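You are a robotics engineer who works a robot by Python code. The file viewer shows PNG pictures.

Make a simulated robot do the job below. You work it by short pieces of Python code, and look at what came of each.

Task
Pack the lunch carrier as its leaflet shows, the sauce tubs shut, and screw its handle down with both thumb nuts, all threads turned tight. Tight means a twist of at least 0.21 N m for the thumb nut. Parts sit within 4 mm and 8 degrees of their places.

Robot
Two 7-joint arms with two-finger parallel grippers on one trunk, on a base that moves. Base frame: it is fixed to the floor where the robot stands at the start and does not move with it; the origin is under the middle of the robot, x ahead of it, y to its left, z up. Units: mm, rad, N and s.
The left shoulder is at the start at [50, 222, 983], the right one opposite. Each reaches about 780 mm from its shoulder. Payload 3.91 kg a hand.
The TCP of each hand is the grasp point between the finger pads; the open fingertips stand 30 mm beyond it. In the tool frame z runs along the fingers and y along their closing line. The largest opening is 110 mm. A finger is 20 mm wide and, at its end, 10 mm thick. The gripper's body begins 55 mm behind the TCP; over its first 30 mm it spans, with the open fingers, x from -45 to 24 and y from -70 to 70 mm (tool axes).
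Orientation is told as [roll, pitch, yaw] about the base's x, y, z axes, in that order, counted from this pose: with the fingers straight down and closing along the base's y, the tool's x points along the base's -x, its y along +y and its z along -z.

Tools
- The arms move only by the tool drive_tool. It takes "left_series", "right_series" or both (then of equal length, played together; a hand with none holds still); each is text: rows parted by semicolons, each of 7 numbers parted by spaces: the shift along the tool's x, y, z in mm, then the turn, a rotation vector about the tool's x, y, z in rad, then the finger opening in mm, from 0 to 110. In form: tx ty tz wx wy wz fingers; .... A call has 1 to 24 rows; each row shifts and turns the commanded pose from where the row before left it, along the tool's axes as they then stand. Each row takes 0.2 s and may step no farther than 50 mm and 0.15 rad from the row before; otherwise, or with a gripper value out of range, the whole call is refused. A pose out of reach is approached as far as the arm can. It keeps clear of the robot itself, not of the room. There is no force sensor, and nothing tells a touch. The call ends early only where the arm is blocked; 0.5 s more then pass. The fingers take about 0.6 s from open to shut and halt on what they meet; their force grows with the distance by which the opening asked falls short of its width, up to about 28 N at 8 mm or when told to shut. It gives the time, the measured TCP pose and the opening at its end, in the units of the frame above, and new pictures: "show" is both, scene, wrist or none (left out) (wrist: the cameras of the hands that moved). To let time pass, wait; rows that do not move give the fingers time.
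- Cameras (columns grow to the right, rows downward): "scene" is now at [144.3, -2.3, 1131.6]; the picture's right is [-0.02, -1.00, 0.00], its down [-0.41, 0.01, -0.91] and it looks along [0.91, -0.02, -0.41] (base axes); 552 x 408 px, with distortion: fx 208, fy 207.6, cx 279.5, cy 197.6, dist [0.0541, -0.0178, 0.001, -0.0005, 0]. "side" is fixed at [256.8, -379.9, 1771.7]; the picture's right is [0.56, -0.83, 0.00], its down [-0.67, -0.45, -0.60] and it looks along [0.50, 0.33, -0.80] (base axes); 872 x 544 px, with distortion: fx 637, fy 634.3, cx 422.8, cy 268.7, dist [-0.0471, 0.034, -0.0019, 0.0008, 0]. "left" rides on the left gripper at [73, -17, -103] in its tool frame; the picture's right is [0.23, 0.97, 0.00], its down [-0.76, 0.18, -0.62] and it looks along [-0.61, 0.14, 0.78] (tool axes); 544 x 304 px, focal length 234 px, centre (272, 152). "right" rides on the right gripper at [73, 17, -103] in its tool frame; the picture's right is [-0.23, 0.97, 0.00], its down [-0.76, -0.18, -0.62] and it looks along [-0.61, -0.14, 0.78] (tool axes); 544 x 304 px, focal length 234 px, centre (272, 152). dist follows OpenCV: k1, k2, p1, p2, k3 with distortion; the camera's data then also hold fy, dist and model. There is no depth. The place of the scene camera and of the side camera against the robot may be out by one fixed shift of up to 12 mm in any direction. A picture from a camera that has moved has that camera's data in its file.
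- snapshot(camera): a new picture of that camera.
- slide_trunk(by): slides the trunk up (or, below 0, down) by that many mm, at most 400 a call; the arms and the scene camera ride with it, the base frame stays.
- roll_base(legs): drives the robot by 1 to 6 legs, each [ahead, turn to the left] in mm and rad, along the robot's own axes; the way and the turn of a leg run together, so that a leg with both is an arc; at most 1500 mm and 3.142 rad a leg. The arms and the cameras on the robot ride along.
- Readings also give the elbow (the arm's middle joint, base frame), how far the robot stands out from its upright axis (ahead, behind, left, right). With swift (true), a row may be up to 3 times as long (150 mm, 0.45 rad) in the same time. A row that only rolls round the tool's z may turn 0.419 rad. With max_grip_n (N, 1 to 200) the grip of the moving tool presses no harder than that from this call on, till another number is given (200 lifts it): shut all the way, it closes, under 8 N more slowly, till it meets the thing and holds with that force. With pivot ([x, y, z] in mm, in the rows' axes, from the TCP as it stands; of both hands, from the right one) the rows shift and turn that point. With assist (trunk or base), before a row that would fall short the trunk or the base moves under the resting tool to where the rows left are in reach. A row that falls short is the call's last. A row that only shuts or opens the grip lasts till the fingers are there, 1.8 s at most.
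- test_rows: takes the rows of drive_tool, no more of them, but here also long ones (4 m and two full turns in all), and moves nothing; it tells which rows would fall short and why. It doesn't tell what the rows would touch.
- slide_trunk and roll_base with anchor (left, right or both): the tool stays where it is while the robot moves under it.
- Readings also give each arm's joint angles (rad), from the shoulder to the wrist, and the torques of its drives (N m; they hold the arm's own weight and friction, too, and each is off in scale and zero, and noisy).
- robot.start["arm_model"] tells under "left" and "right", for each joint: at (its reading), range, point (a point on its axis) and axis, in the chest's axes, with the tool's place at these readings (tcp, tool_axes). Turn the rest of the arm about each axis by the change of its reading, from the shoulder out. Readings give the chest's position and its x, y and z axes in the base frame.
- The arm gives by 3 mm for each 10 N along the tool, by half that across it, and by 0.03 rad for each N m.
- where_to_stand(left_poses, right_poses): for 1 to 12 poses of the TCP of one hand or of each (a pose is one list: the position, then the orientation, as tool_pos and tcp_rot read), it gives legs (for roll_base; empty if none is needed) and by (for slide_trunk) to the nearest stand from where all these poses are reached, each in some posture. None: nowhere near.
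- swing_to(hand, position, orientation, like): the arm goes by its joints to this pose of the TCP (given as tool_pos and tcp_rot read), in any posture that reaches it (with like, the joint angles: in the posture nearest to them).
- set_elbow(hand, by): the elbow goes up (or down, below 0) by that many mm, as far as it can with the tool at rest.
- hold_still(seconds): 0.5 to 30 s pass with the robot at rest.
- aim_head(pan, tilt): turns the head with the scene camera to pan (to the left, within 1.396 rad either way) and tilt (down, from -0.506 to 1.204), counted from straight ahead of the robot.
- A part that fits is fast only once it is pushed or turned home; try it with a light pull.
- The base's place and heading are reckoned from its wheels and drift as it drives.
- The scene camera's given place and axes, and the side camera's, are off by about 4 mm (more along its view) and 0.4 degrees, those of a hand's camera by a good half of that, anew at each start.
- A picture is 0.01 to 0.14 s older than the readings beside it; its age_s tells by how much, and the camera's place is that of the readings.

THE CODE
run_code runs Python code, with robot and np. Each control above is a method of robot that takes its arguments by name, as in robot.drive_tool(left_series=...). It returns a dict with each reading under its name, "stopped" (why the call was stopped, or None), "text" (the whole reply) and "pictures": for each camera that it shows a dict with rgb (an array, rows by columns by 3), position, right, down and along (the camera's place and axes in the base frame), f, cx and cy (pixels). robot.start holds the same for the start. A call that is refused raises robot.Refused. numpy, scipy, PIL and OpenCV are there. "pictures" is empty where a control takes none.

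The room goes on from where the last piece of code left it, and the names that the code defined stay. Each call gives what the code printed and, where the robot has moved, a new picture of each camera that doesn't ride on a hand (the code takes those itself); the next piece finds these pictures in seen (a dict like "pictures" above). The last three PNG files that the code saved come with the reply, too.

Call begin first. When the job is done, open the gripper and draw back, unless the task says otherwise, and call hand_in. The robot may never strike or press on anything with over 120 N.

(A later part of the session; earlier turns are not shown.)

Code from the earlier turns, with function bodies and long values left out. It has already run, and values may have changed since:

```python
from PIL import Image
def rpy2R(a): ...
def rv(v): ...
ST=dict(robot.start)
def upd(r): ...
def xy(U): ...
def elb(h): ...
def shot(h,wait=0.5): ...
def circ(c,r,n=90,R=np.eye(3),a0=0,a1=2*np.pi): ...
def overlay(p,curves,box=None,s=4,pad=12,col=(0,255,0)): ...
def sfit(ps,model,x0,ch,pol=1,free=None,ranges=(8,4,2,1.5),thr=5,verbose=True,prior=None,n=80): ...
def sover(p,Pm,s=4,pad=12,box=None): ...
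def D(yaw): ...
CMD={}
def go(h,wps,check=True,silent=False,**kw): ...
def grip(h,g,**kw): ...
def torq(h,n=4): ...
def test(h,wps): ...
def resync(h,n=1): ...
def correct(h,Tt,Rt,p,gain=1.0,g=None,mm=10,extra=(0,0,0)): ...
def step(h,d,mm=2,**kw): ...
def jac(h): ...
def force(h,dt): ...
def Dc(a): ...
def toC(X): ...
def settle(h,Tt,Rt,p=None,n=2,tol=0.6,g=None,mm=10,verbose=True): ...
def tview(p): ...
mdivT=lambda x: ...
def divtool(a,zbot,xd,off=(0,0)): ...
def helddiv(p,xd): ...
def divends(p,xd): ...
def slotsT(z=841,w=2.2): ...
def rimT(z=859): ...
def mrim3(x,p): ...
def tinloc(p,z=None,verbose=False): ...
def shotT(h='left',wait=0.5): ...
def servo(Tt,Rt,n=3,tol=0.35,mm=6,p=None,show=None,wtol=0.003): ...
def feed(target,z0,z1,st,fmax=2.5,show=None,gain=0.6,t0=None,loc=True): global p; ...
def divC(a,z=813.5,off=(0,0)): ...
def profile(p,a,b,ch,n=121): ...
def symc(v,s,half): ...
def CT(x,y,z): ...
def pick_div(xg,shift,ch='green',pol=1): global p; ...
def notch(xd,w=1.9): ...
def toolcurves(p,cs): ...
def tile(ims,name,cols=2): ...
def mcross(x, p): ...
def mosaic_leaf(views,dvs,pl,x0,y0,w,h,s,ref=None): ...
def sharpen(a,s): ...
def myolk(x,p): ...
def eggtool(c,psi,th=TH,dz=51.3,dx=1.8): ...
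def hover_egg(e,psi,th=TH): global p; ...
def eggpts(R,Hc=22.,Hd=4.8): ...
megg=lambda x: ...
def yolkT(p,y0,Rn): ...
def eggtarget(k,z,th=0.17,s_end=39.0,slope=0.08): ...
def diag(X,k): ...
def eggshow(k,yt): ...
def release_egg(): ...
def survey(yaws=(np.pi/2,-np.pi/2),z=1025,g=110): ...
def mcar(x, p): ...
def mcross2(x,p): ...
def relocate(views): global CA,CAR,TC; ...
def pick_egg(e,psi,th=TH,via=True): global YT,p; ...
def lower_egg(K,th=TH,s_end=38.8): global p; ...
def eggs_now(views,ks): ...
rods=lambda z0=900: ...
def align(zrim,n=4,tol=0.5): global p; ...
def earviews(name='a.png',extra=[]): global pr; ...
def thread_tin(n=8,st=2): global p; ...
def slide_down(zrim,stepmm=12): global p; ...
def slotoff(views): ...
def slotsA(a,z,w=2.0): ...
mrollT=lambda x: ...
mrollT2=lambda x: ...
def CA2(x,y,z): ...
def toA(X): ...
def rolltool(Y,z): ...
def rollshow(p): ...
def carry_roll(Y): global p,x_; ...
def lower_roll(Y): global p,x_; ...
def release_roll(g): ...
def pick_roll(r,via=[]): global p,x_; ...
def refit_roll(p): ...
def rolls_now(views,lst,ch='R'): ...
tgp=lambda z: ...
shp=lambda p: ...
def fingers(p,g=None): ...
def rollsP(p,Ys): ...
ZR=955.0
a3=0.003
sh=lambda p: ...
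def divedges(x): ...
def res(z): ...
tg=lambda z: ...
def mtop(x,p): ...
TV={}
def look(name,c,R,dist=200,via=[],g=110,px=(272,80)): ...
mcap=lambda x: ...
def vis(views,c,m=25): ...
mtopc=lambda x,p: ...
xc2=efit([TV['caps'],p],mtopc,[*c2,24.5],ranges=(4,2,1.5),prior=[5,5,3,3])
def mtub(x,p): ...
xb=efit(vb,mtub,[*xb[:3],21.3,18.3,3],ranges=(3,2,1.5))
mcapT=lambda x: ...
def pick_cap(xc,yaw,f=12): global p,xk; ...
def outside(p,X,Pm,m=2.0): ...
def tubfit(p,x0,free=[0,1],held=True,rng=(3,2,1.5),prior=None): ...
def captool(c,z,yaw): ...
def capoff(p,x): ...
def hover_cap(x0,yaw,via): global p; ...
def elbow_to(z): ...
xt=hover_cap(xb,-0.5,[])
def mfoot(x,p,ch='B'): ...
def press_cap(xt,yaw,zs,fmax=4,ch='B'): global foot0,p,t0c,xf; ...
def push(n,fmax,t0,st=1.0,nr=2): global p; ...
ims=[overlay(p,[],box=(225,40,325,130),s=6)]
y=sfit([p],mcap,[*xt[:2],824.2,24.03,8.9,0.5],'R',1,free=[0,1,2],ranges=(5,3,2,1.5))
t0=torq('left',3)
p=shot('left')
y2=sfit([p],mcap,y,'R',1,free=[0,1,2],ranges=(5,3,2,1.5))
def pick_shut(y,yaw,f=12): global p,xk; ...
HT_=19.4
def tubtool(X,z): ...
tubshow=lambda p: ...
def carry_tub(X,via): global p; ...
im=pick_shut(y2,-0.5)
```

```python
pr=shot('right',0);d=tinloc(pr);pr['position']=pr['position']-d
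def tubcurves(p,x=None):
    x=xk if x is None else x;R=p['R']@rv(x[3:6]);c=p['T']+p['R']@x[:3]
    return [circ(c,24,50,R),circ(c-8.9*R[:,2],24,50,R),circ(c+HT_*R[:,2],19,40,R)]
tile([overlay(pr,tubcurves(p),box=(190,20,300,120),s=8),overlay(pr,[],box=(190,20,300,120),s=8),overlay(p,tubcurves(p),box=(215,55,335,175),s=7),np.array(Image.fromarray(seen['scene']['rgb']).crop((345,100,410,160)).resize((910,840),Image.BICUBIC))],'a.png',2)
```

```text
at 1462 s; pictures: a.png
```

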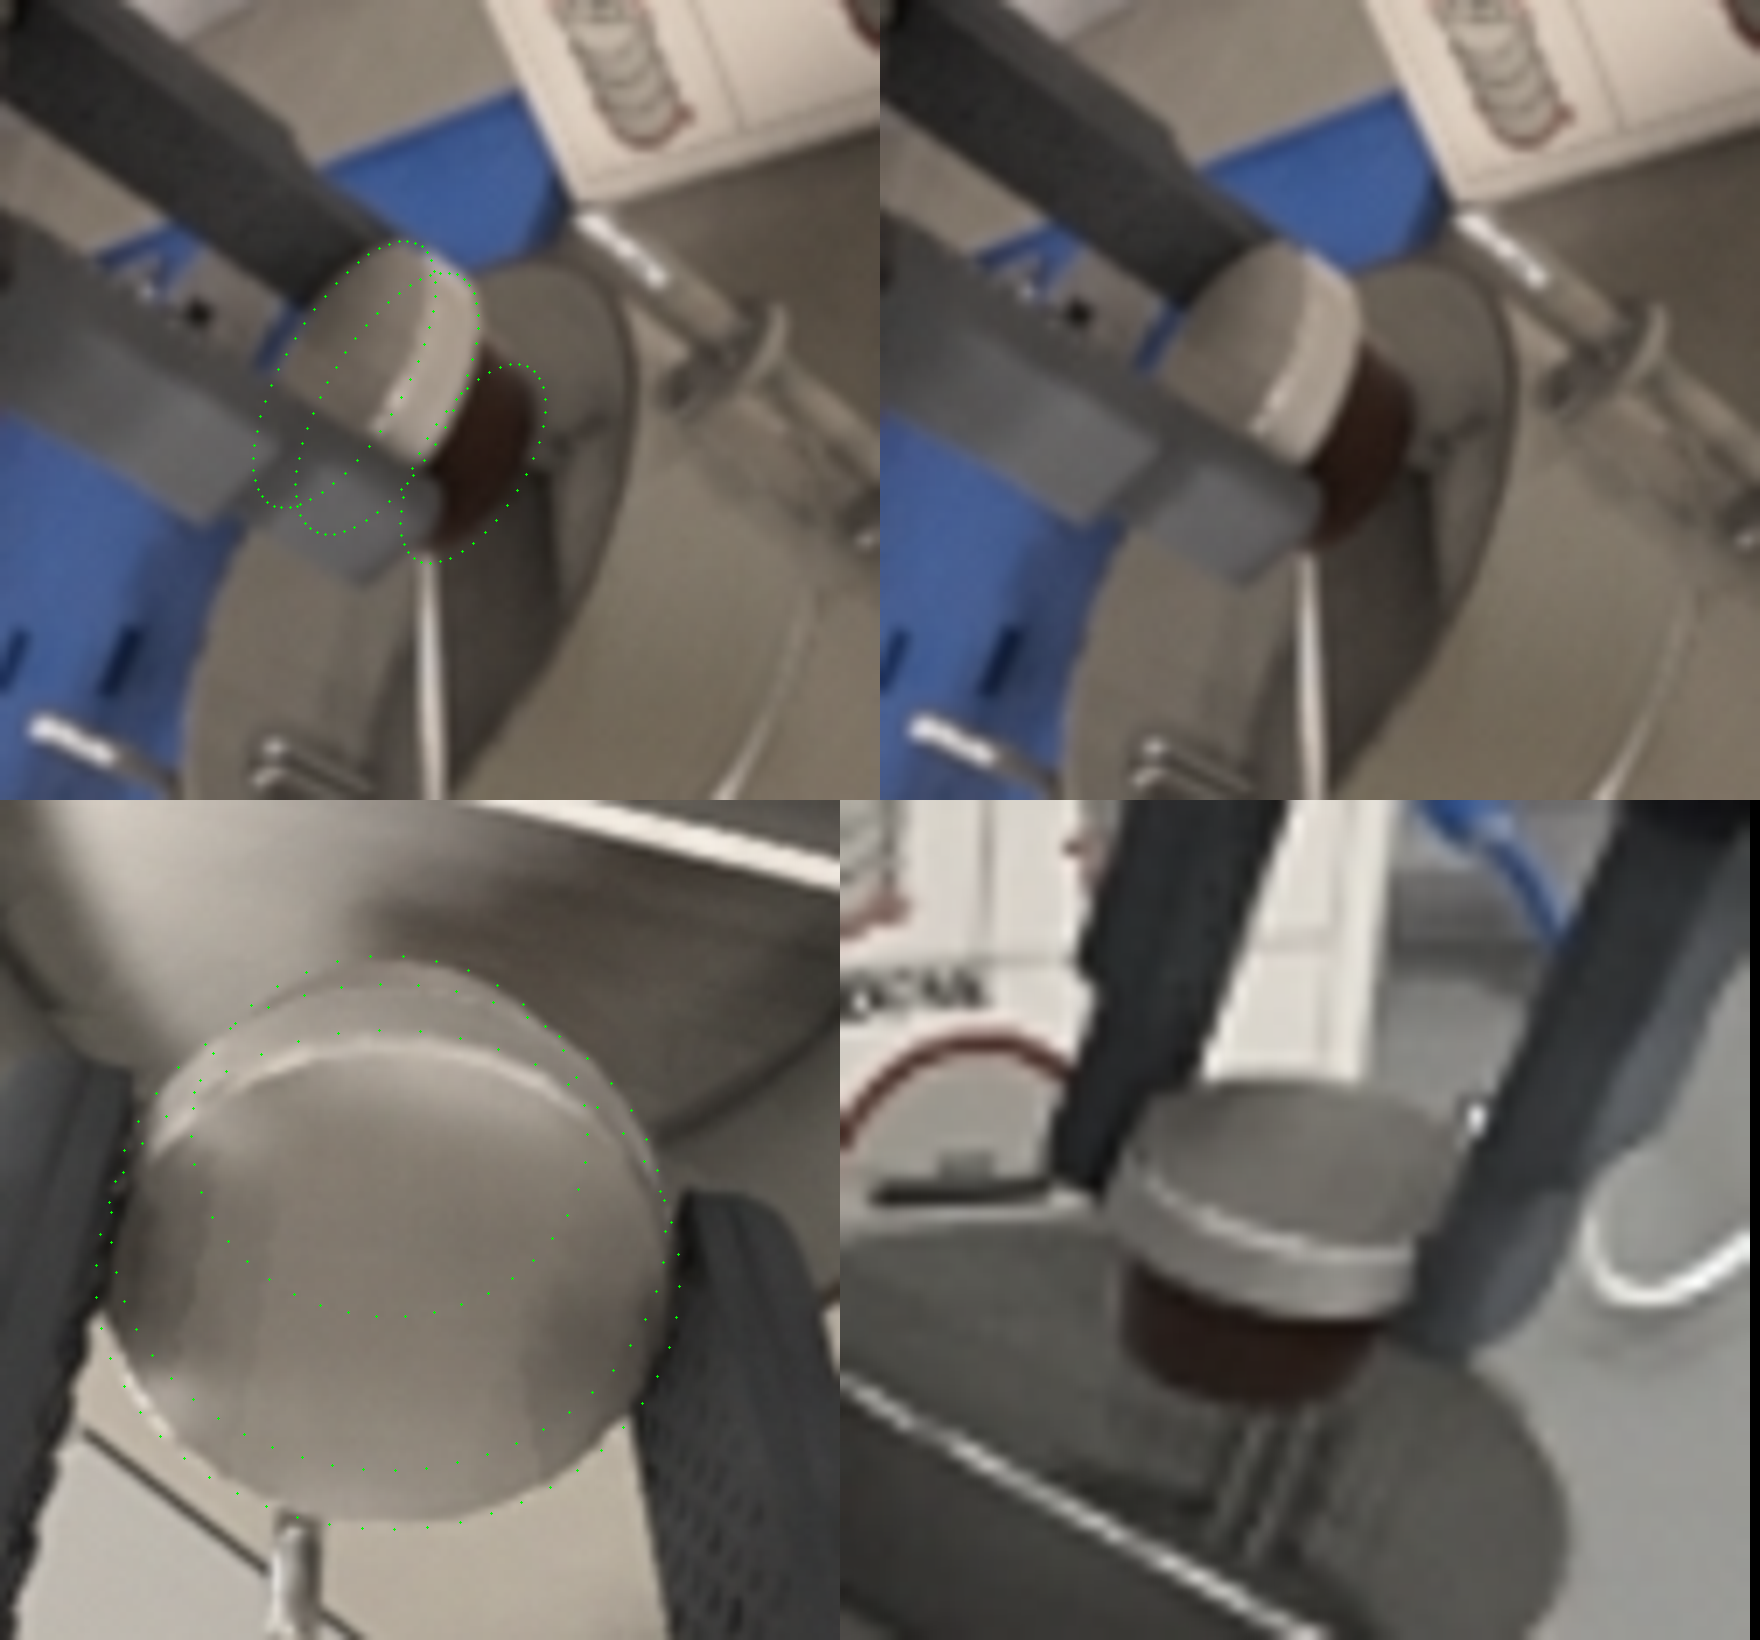

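```python
def lower_tub(X):
    global p
    tg=lambda z:tubtool(X,z);t0=torq('left',3)
    ok=feed(tg,ZR+6,ZR-30,6,show=tubshow,t0=t0,gain=0.6,fmax=1.5)
    if ok: ok=feed(tg,ZR-30,ZR-42,3,show=tubshow,t0=torq('left',2),gain=0.6,fmax=1.5)
    if ok: feed(tg,ZR-42,ZR-49,1.0,show=tubshow,t0=torq('left',3),gain=0.4,fmax=1.2)
    tile([overlay(p,rimT(ZR)+tubcurves(p)[:2],box=(120,0,440,210),s=4)],'a.png',2);return ok
ok=lower_tub(29.8)
```

```text
z 955.0 F [-0.  -0.2 -0.1] [ 30.5  -0.3 955.1]
z 949.0 F [-0.1  0.2 -0.2] [ 30.    0.1 949.8]
z 943.0 F [-0.1 -0.1 -0.3] [ 30.4   0.1 943.1]
z 937.0 F [ 0.1  0.3 -0.2] [ 29.6   0.1 937.7]
z 931.0 F [-0.   0.1 -0.3] [ 30.1  -0.3 931.1]
z 925.0 F [ 0.1  0.1 -0.5] [ 30.1  -0.5 925.5]
z 922.0 F [ 0.1  0.1 -0.2] [ 29.3  -0.2 922.2]
z 919.0 F [ 0.1 -0.  -0.2] [ 29.4  -0.1 920. ]
z 916.0 F [ 0.1 -0.1 -0.2] [ 29.5  -0.2 916.4]
z 913.0 F [ 0.2  0.1 -0.3] [ 29.7  -0.2 913.7]
z 912.0 F [ 0.1 -0.1 -0. ] [ 30.3   0.5 912.7]
z 911.0 F [ 0.2 -0.1 -0. ] [ 30.2   0.5 911.6]
z 910.0 F [0.  0.1 0.3] [ 30.   -0.2 910.2]
z 909.0 F [0.2 0.1 0.5] [ 29.9  -0.4 909.2]
z 908.0 F [ 1.  -0.5  3. ] [ 29.    0.1 909.3]
at 1492 s; pictures: scene, side, a.png
```

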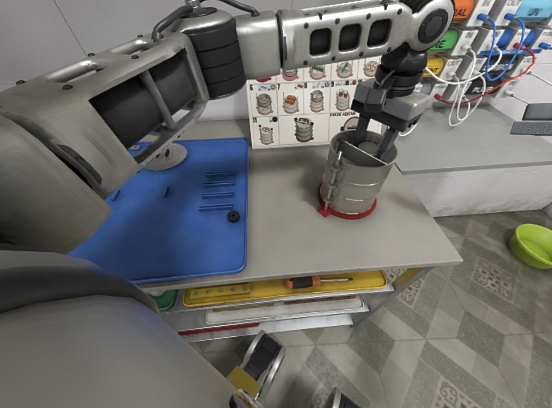

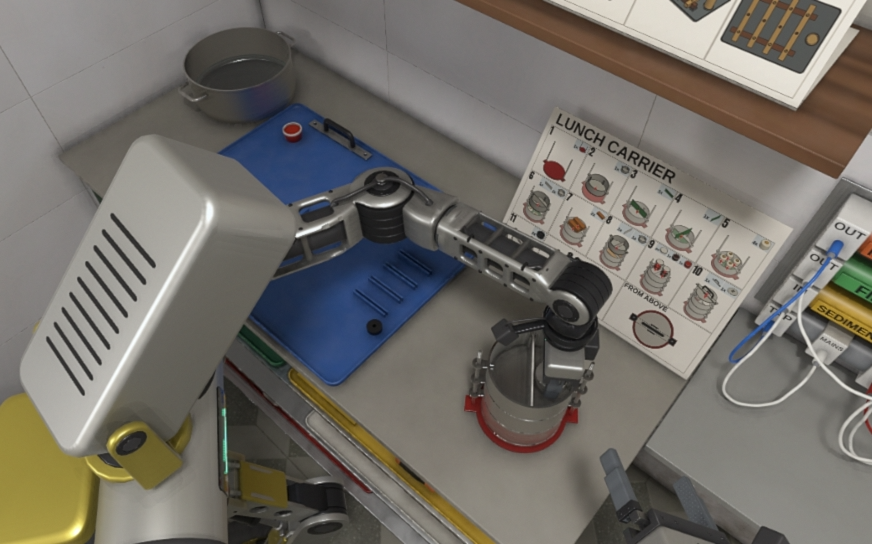

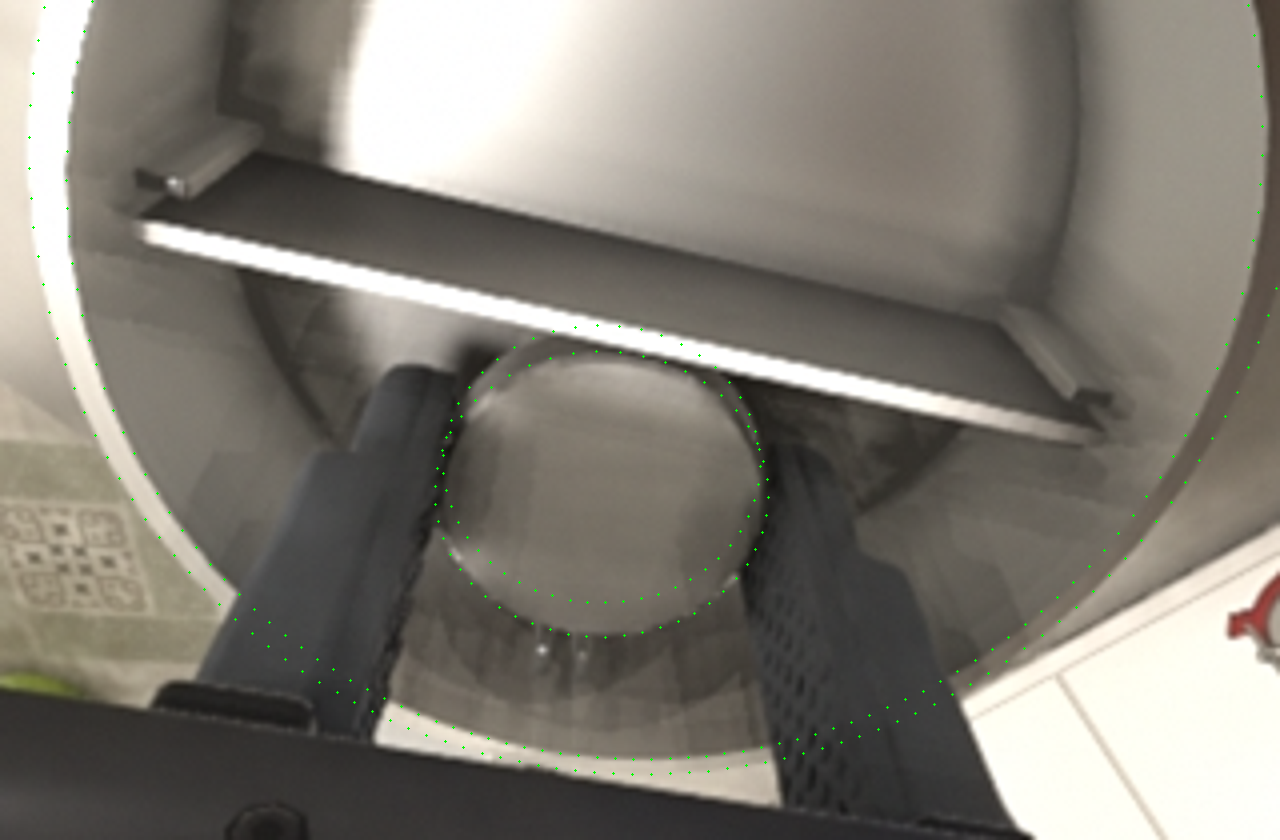

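```python
def release_tub():
    step('left',[0,0,1]);grip('left',54);step('left',[0,0,16],mm=4);step('left',[0,0,30],mm=10);go('left',[(np.r_[CMD['left'][0][:2],1045],None,70,20)],silent=True)
release_tub()
go('left',[(xy([800,20,1050]),D(-0.5),70),([860,330,960],rpy2R([0,-0.2,0.4]),70)])
for th in(0.15,0.2,0.25,0.3,0.35,0.4):
    R=rpy2R([0,-th,0.56]);c=np.array([992,471.6,820.]);T=c-22*R[:,2]
    print(th,test('left',[(T+[-20,-12,60],R,60),(T+[0,0,30],R,60),(T,R,60)])[:140])
```

```text
gap 56.4 
l xyz [860.  329.5 960.9] err [ 0.  -0.5  0.9] [-5. -2. -4.] gap 69.5 q [ 1.66  2.05 -1.47  1.75  1.41 -1.62  0.84] elb [ 497.  495. 1095.] 
0.15 left hand would fall short: row 2, 3 (row 2: the arm is stretched; short by 13.0 mm and 0.0 rad; no clear posture reaches the last pose from
0.2 every row is in reach
0.25 every row is in reach
0.3 every row is in reach
0.35 every row is in reach
0.4 every row is in reach
at 1501 s; pictures: scene, side
```

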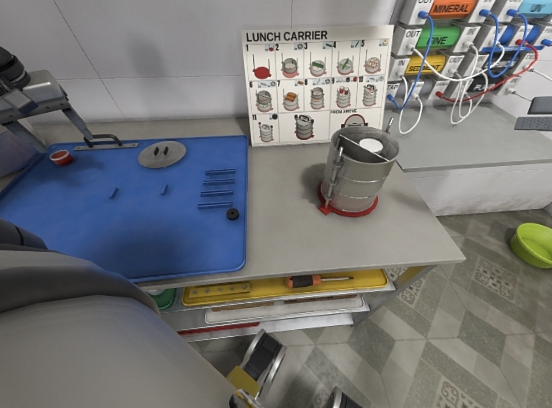

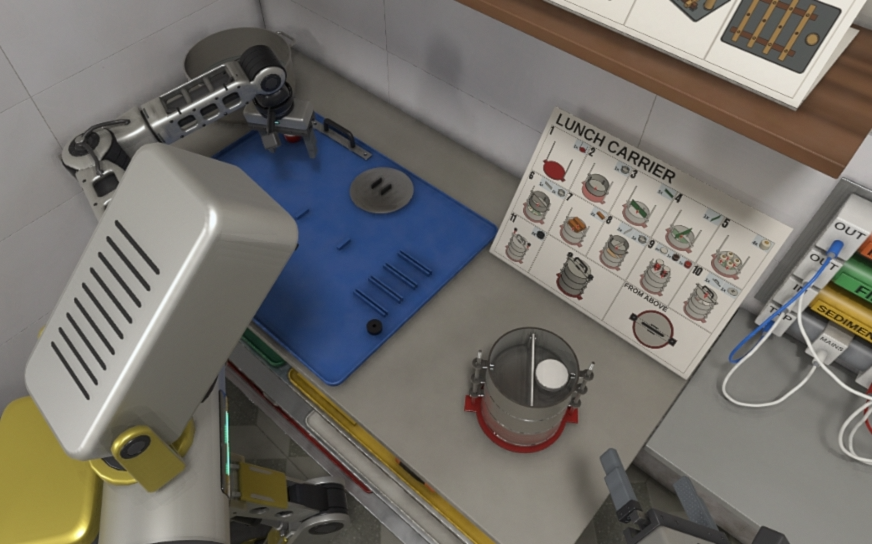

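```python
Rr=rpy2R([0,-0.28,0.56]);gr=lambda x:np.r_[x[:2],x[2]-2.5]-17*Rr[:,2]
xr=np.r_[992,471.6,830.3,xb[3:]]
go('left',[(gr(xr)+[-15,-10,60],Rr,60,20)]);p=shot('left');TV['red']=p
xr,m,n=tubfit(p,xr,[0,1],held=False,rng=(6,3,2,1.5));print(xr[:3]);ims=[overlay(p,m,s=6,pad=30)]
correct('left',gr(xr)+[0,0,22],Rr,p);p=shot('left')
for i in range(3):
    xr,m,n=tubfit(p,xr,[0,1,2],held=False,prior=[3,3,0.6,1,1,1]);l=p['R'].T@(gr(xr)-p['T']);print(xr[:3],'lacks',l)
    if abs(l).max()<0.9 or i==2: break
    correct('left',gr(xr),Rr,p,gain=1 if i==0 else 0.7,mm=5);p=shot('left')
ims.append(overlay(p,m,s=6,pad=30))
if abs(l).max()<1.6:
    grip('left',48,max_grip_n=5);grip('left',37,max_grip_n=5)
    for i in range(3): upd(robot.hold_still(seconds=0.7));print(ST['left_finger_gap'])
    p=shot('left',0);ims.append(overlay(p,mtub(xr,p),s=6,pad=30))
tile(ims,'a.png',2)
```

```text
l xyz [971.4 460.4 905.6] err [-1.6  1.3  1.5] [-1. -1. -5.] gap 60.0 q [ 1.6   1.73 -1.7   0.84  1.51 -1.24  0.45] elb [ 590.  458. 1107.] 
[992.24 472.35 830.3 ]
[993.12 471.94 830.24] lacks [ 6.53 -0.79 20.97]
[993.27 472.54 830.05] lacks [-0.99  1.07  1.14]
[992.84 472.47 828.85] lacks [-0.6   0.48  0.01]
gap 47.8 
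gap 41.0 
41.0
41.0
41.0
at 1513 s; pictures: scene, side, a.png
```

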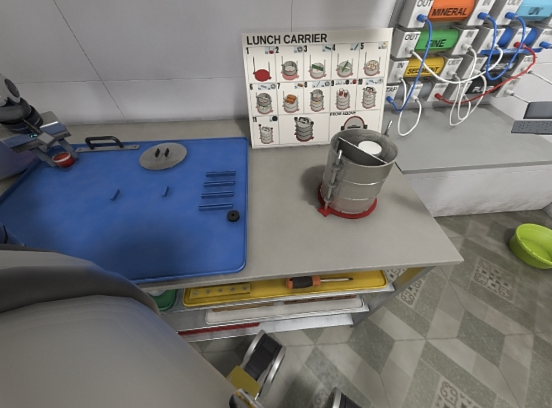

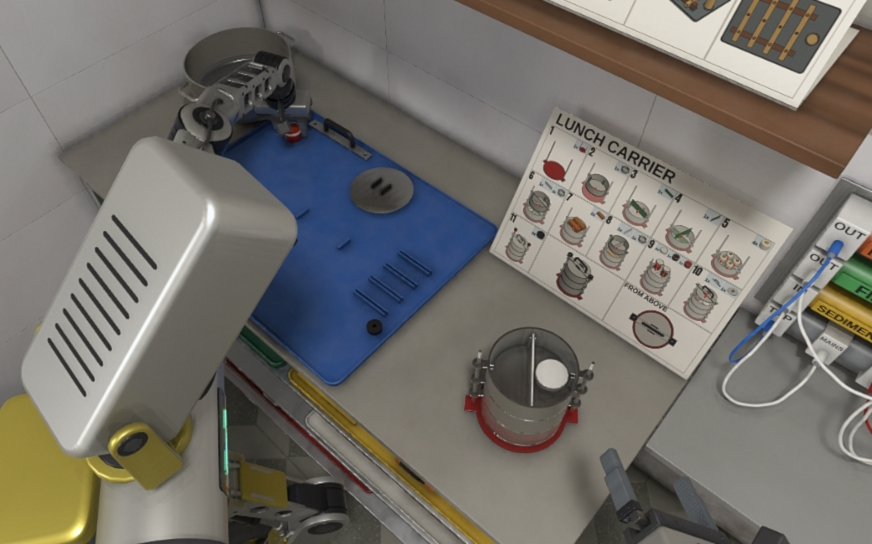

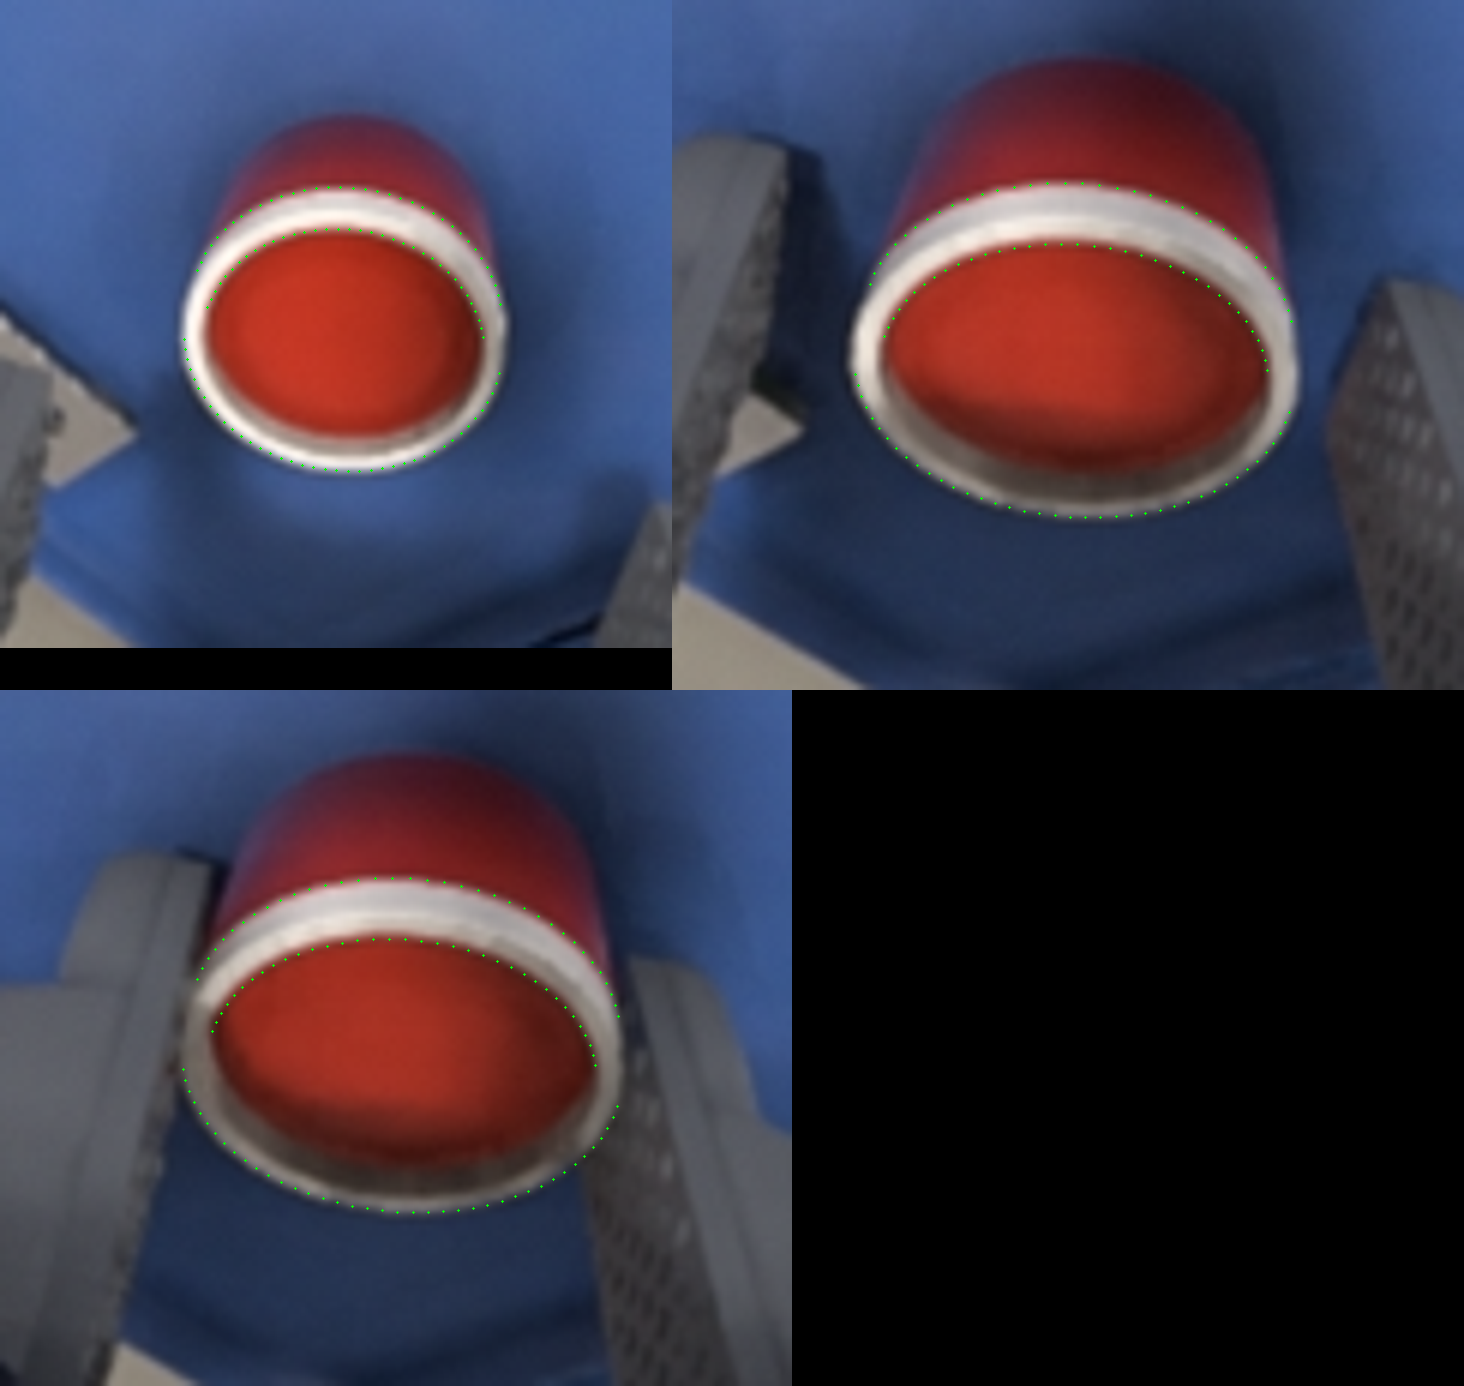

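```python
grip('left',30,max_grip_n=8);Tg=CMD['left'][0].copy()
step('left',[0,0,8],mm=2);p=shot('left');ims=[overlay(p,[],box=(215,30,335,150),s=6)];print(p['gap'])
c0=np.array(xr[:2]);c1_=np.array([890,350.])
go('left',[(Tg+[0,0,18],None,None,4),(Tg+np.r_[(c1_-c0)*0.1,18],None,None,4),(Tg+np.r_[(c1_-c0)*0.9,18],None,None,8),(Tg+np.r_[c1_-c0,16],None,None,4),(Tg+np.r_[c1_-c0,5],None,None,3)])
p=shot('left');ims.append(overlay(p,[],box=(215,30,335,150),s=6))
t0=torq('left',3);push(9,1.2,t0)
step('left',[0,0,0.7]);grip('left',58);step('left',-25*Rr[:,2],mm=6);step('left',[0,0,30],mm=10);p=shot('left')
xr,m,n=tubfit(p,np.r_[c1_,830.3,xb[3:]],[0,1],held=False,rng=(8,4,2,1.5));print(xr[:3]);ims.append(overlay(p,m,s=6,pad=30));tile(ims,'a.png',2)
```

```text
gap 41.0 
41.0
l xyz [887.7 346.1 848. ] err [ 1.  -1.4  0.6] [-0. -2.  5.] gap 41.0 q [ 1.42  1.98 -1.72  1.65  1.35 -1.14  1.08] elb [ 521.  486. 1112.] 
cmd 846.4 z 847.1 fk 846.3 F [-0.5 -0.1  0.2] gap 41.0
cmd 845.4 z 846.9 fk 845.6 F [-0.1  0.1 -0.1] gap 41.0
cmd 844.4 z 845.4 fk 844.5 F [ 0.1 -0.1 -0.3] gap 41.0
cmd 843.4 z 844.6 fk 843.3 F [-0.3 -0.   0.2] gap 41.0
cmd 842.4 z 843.4 fk 842.6 F [ 0.6 -0.   1.7] gap 41.0
gap 58.1 
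[890.   349.76 830.3 ]
at 1535 s; pictures: scene, side, a.png
```

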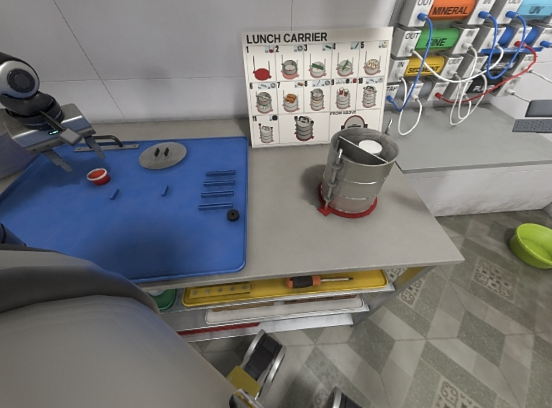

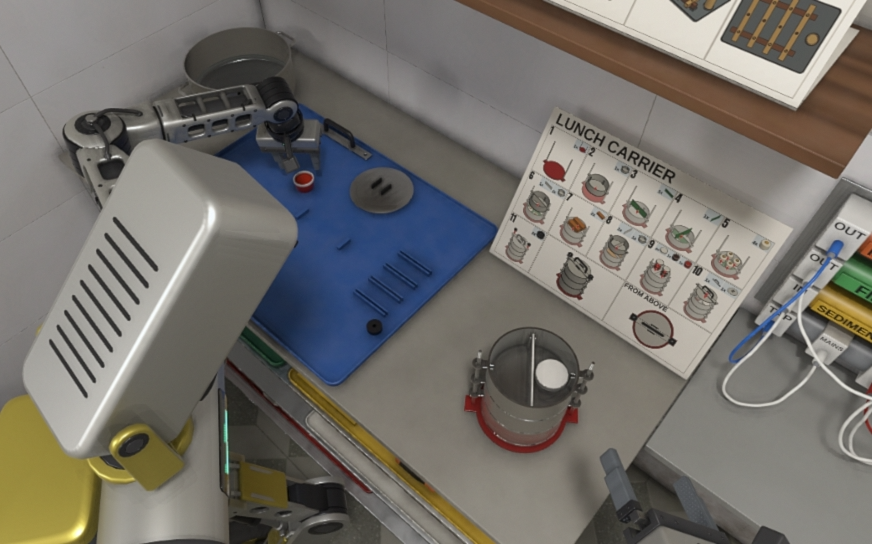

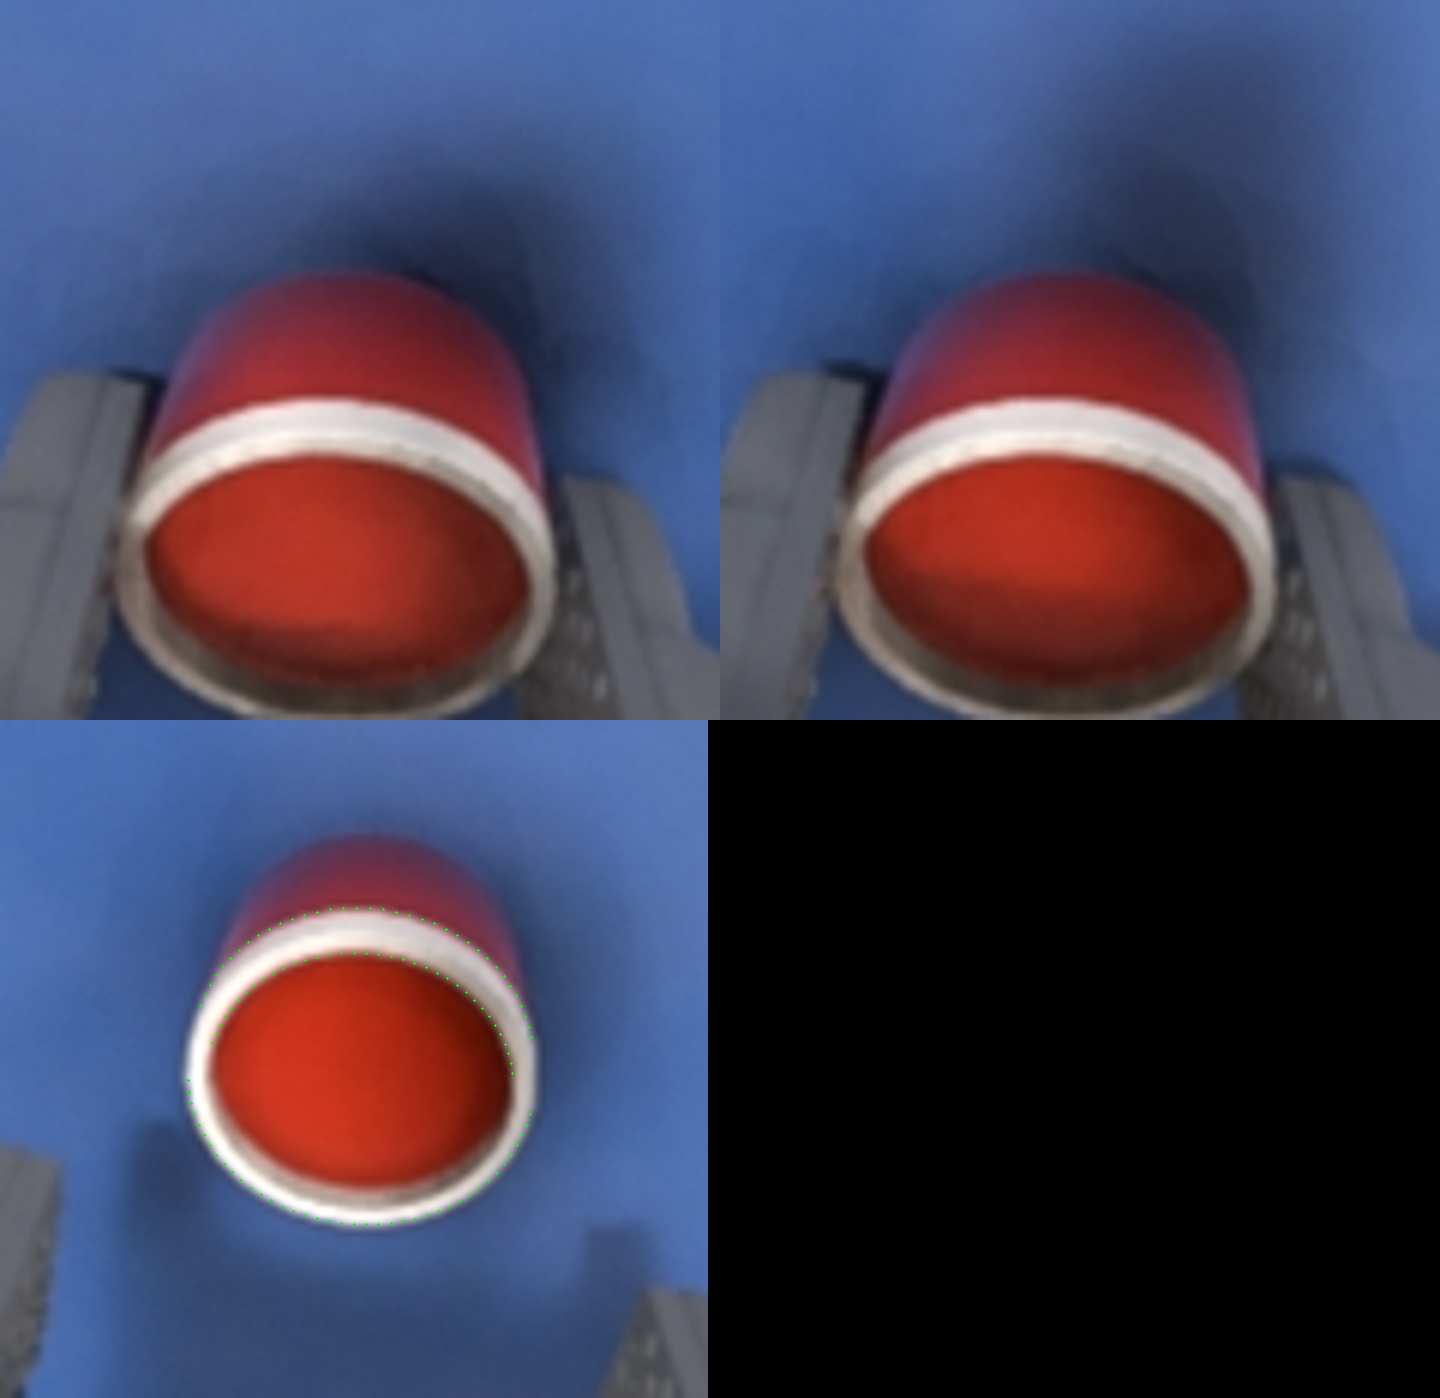

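```python
go('left',[([800,400,930],D(-0.2),62),(np.r_[xc2[:2],905],D(-0.3),62,25),(np.r_[xc2[:2],870],D(-0.3),62,15)],max_grip_n=200)
resync('left');TV['c2']=shot('left',0)
im=pick_cap(xc2,-0.3)
go('left',[(np.r_[CMD['left'][0][:2],925],None,None,20),([800,380,940],D(-0.3),None,25)])
if elb('left')[2]>1170: elbow_to(1120)
xk[2]=0.5*(xk[2]+30.9)
xt=hover_cap(xr,-0.3,[])
```

```text
l xyz [676.4 481.9 868. ] err [ 1.1 -1.5 -2. ] [-2. -3. -2.] gap 62.3 q [ 0.91  2.49 -1.85  1.75  2.09 -0.86 -0.56] elb [ 403.  469. 1241.] 
sfit [674.367, 482.728, 804.5, 24.03, 8.9, 0.5] n 75 med|r| 0.13 inl 0.95
settled, lacks [ 0.16 -0.79 -0.97] [ 1.7  1.1 -5.8]
sfit [674.861, 483.407, 804.214, 24.03, 8.9, 0.5] n 81 med|r| 0.12 inl 0.96
in tool [-0.6   0.14 38.76]
sfit [674.193, 483.05, 804.262, 24.03, 8.9, 0.5] n 81 med|r| 0.12 inl 0.99
in tool [ 0.02 -0.1  31.9 ]
sfit [674.213, 483.045, 804.294, 24.03, 8.9, 0.5] n 80 med|r| 0.12 inl 0.99
in tool [-0.   -0.11 31.87]
gap 47.0 
47.0
47.0
sfit [0.279, -0.067, 30.461, 0.0, 0.0, 0.0, 24.03, 8.9] n 59 med|r| 0.12 inl 0.95
l xyz [799.7 381.4 941.3] err [-0.3  1.4  1.3] [-2.  3. -3.] gap 47.0 q [ 0.4   2.35 -1.3   1.7   2.38 -0.92 -0.36] elb [ 511.  426. 1293.] 
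None [1.52, 2.21, -1.51, 1.7, 1.604, -1.588, -0.038] [ 454.  501. 1126.]
l xyz [933.1 336.7 882. ] err [-0.2  0.3  1. ] [-2. -3. -1.] gap 47.0 q [ 1.44  1.71 -1.62  1.15  1.66 -1.41 -0.1 ] elb [ 595.  457. 1115.] 
tub [890.16 349.3  831.08] 112
tub [890.47 349.14 830.69] 65 cap off [-4.86 -0.34 20.75] tilt [2.9 0.2]
tub [890.33 349.55 830.69] 43 cap off [-0.41 -0.06 22.12] tilt [-4.8  3.4]
tub [889.96 349.8  830.69] 18 cap off [ 0.69 -0.02 15.45] tilt [ 0.7 -7.2]
tub [890.07 349.82 830.69] 22 cap off [-0.44  0.01 12.86] tilt [3.  1.7]
tub [890.41 349.95 830.69] 23 cap off [ 0.23  0.04 15.28] tilt [-5.8  2.8]
at 1563 s; pictures: scene, side, a.png
```

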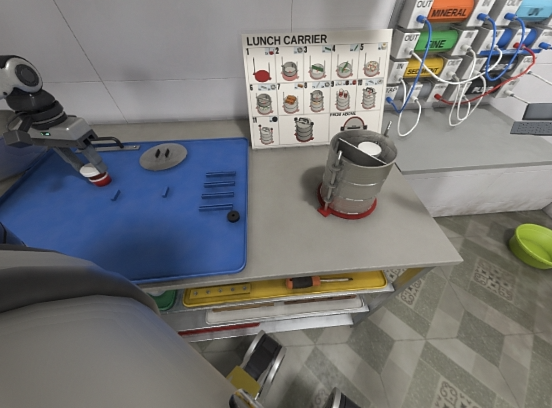

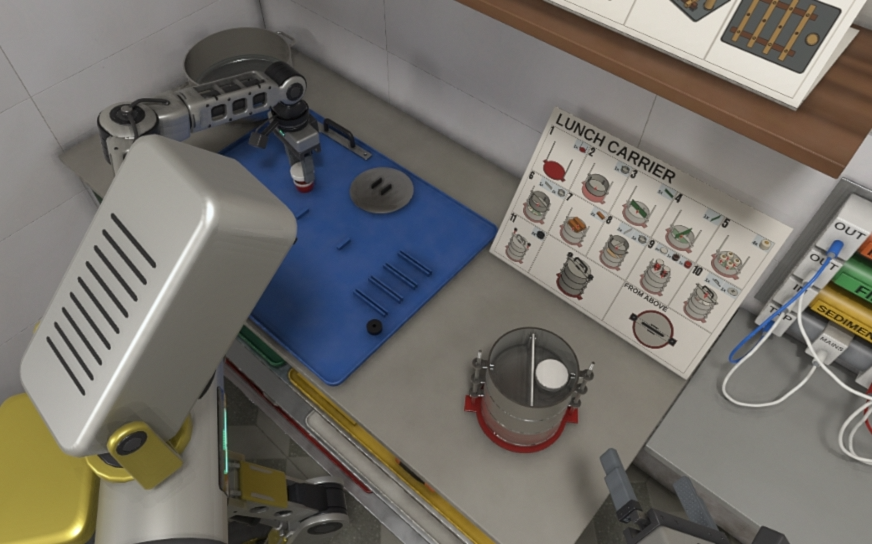

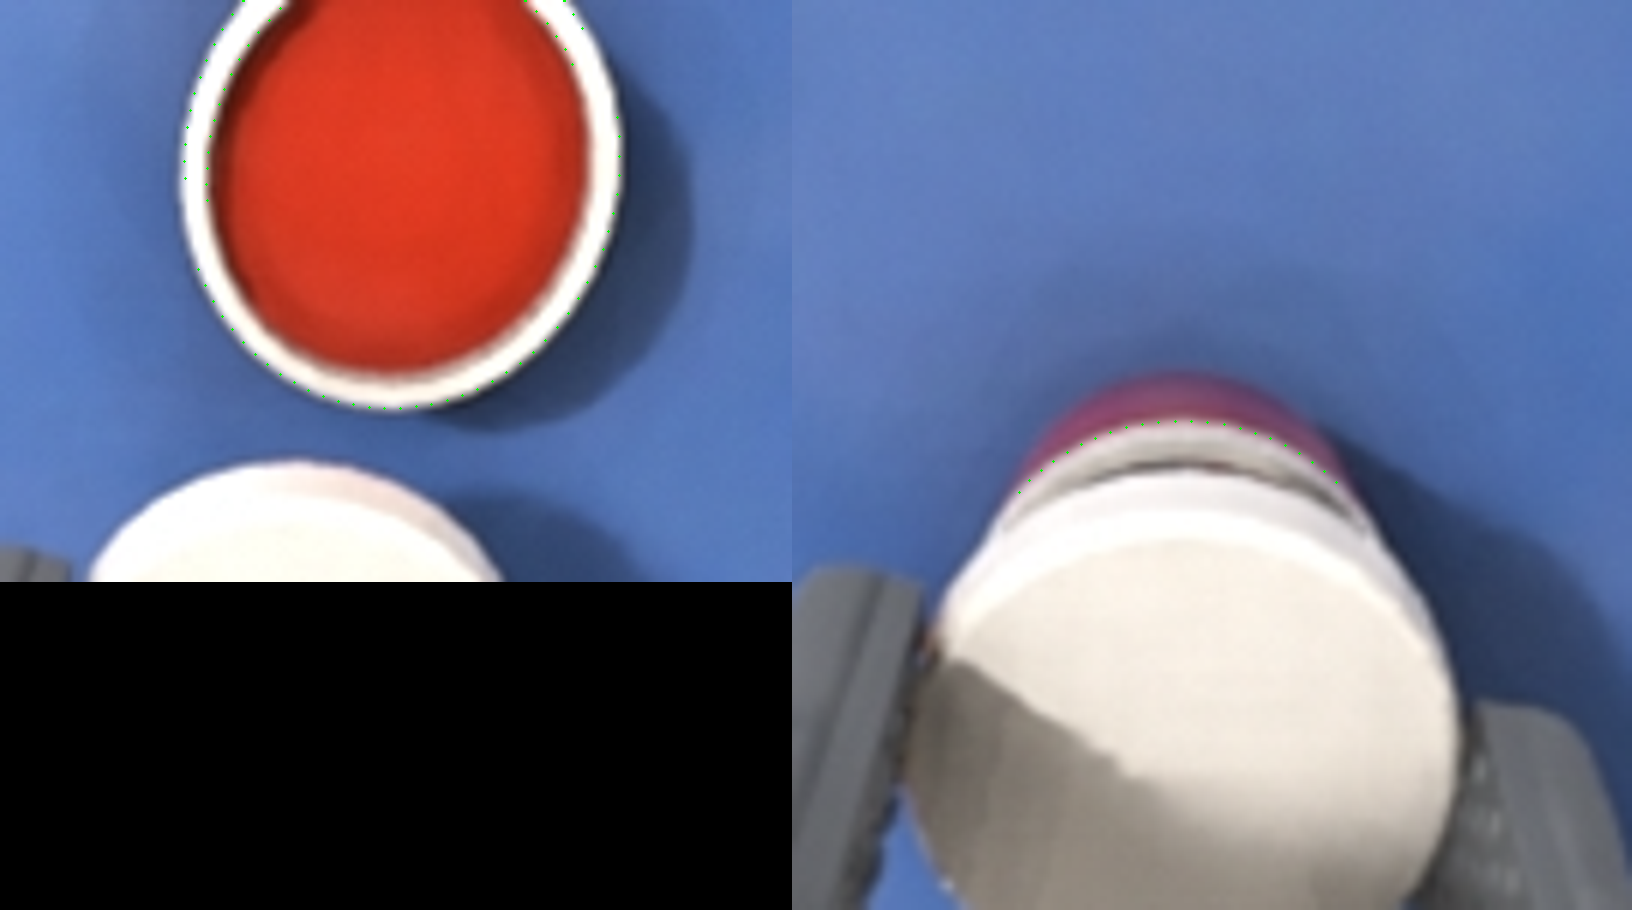

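```python
press_cap(xt,-0.3,[10,6,3,1.5,0.5,-0.5,-1.5,-2.5,-3.5,-4.5,-5.5,-6.5,-7.5,-8.5,-9.5],fmax=6)
```

```text
fit [890.387, 349.968, 804.5, 18.979] n 39 med|r| 0.11 inl 1.00
z 10.0 off [0.1 0.  9.7] F [-0.  -0.  -0.5] gap 47.0
z 6.0 off [-0.3 -0.7  5.7] F [ 0.1 -0.2 -0.2] gap 47.0
z 3.0 off [0.1 0.3 2.7] F [ 0.1 -0.2  0.2] gap 47.0
z 1.5 off [-0.1  0.3  0.6] F [-0.  -0.2  0.2] gap 47.0
z 0.5 off [ 0.1 -0.2 -0.1] F [-0.3 -0.2 -0.1] gap 47.0
z -0.5 off [ 0.1 -0.3 -1. ] F [ 0.2 -0.4  0.3] gap 47.0
z -1.5 off [ 0.1 -0.2 -1.9] F [-0.2 -0.4 -0.3] gap 47.0
z -2.5 off [ 0.9  0.4 -2.2] F [ 0.1 -0.4  0.4] gap 47.0
z -3.5 off [ 0.3 -0.2 -3.7] F [-0.3 -0.4 -0. ] gap 47.0
z -4.5 off [ 0.2 -0.1 -5. ] F [ 0.  -0.2 -0.2] gap 47.0
z -5.5 off [ 0.2 -0.4 -6.2] F [-0.1 -0.4  0.1] gap 47.0
z -6.5 off [ 0.6  0.5 -6.4] F [-0.  -0.2  0.6] gap 47.0
z -7.5 off [ 0.6  0.2 -6.5] F [ 0.9 -0.5  3.1] gap 47.0
z -8.5 off [ 0.7 -0.5 -6.1] F [0.6 0.9 4.6] gap 47.0
z -9.5 off [ 0.7 -0.1 -6.1] F [ 0.8 -0.2  6.6] gap 47.0
at 1587 s; pictures: scene, side, a.png
```

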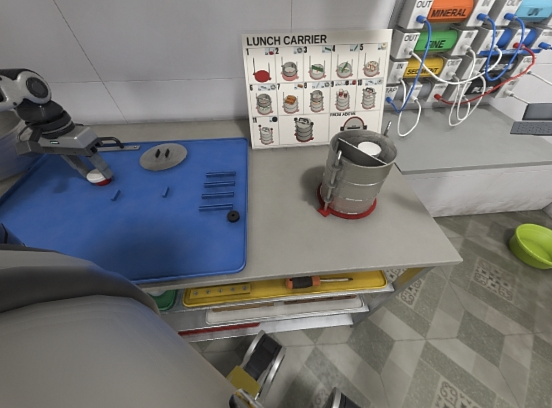

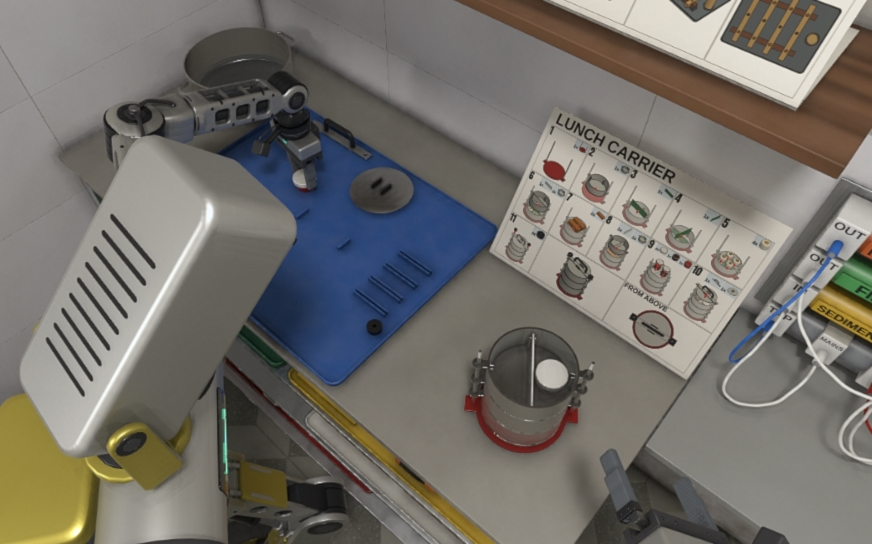

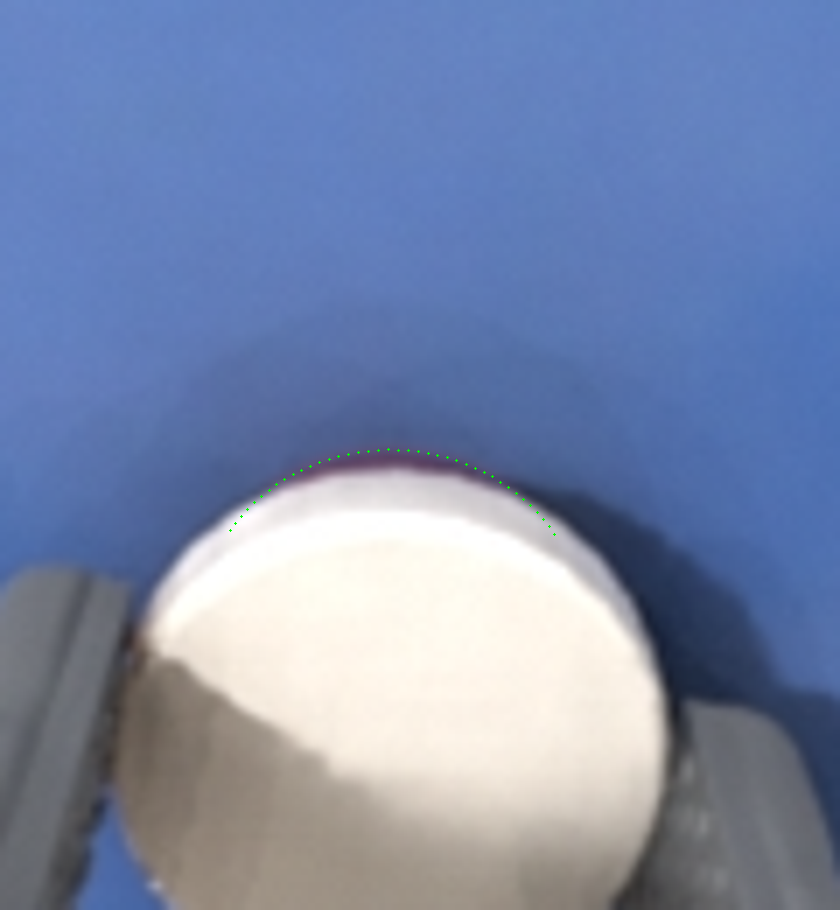

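```python
push(2,10,t0c)
step('left',[0,0,4.5],mm=2);grip('left',62);step('left',[0,0,25],mm=8);p=shot('left')
y=sfit([p],mcap,[*xt[:2],824.2,24.03,8.9,0.5],'G',1,free=[0,1,2],ranges=(5,3,2,1.5));ims=[sover(p,mcap(y),s=6)]
go('left',[(CMD['left'][0],None,10)],check=False,silent=True,max_grip_n=200)
p=shot('left');p=settle('left',np.r_[y[:2],y[2]+8.9+30+2.5],D(-0.3),p,n=1)
t0=torq('left',3);push(10,18,t0,st=1.6)
step('left',[0,0,11],mm=3);step('left',[0,0,15],mm=8);grip('left',64);p=shot('left')
y2=sfit([p],mcap,y,'G',1,free=[0,1,2],ranges=(5,3,2,1.5));ims.append(sover(p,mcap(y2),s=6))
ims.append(pick_shut(y2,-0.3));tile(ims,'a.png',2)
```

```text
cmd 851.0 z 855.2 fk 854.4 F [-1.1 -0.1  9.7] gap 47.0
cmd 850.0 z 855.2 fk 854.7 F [-1.2  0.3 11.3] gap 47.0
gap 61.7 
sfit [892.584, 349.631, 823.808, 24.03, 8.9, 0.5] n 80 med|r| 0.12 inl 1.00
settled, lacks [-0.11  0.92 -0.05] [-0.3  2.2 -0.3]
cmd 864.8 z 864.3 fk 864.2 F [-0.2  0.1  0.3] gap 10.4
cmd 863.2 z 863.6 fk 863.6 F [ 0.1 -0.   1.9] gap 10.4
cmd 861.6 z 863.5 fk 862.7 F [-0.1  0.3  4.8] gap 10.4
cmd 860.0 z 863.7 fk 861.8 F [-0.7  0.5  9.3] gap 10.4
cmd 858.4 z 863.6 fk 862.1 F [-0.9  0.6 11.5] gap 10.4
cmd 856.8 z 863.5 fk 863.1 F [-1.4  0.8 16.5] gap 10.4
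cmd 855.2 z 863.1 fk 862.8 F [-0.2 -0.7 17.8] gap 10.4
cmd 853.6 z 863.1 fk 862.8 F [-2.   0.9 23.3] gap 10.4
gap 64.0 
sfit [892.949, 348.635, 823.193, 24.03, 8.9, 0.5] n 80 med|r| 0.12 inl 0.99
sfit [892.967, 348.63, 823.236, 24.03, 8.9, 0.5] n 83 med|r| 0.12 inl 1.00
in tool [-0.04 -0.59 56.  ]
in tool [ 0.15  0.85 24.15]
in tool [-0.01  0.83 25.45]
in tool [-0.04 -0.23 25.37]
gap 46.9 
46.9
sfit [-0.043, -0.015, 25.377, 0.0, 0.0, 0.0, 24.03, 8.9] n 7 med|r| 0.12 inl 0.57
at 1622 s; pictures: scene, side, a.png
```

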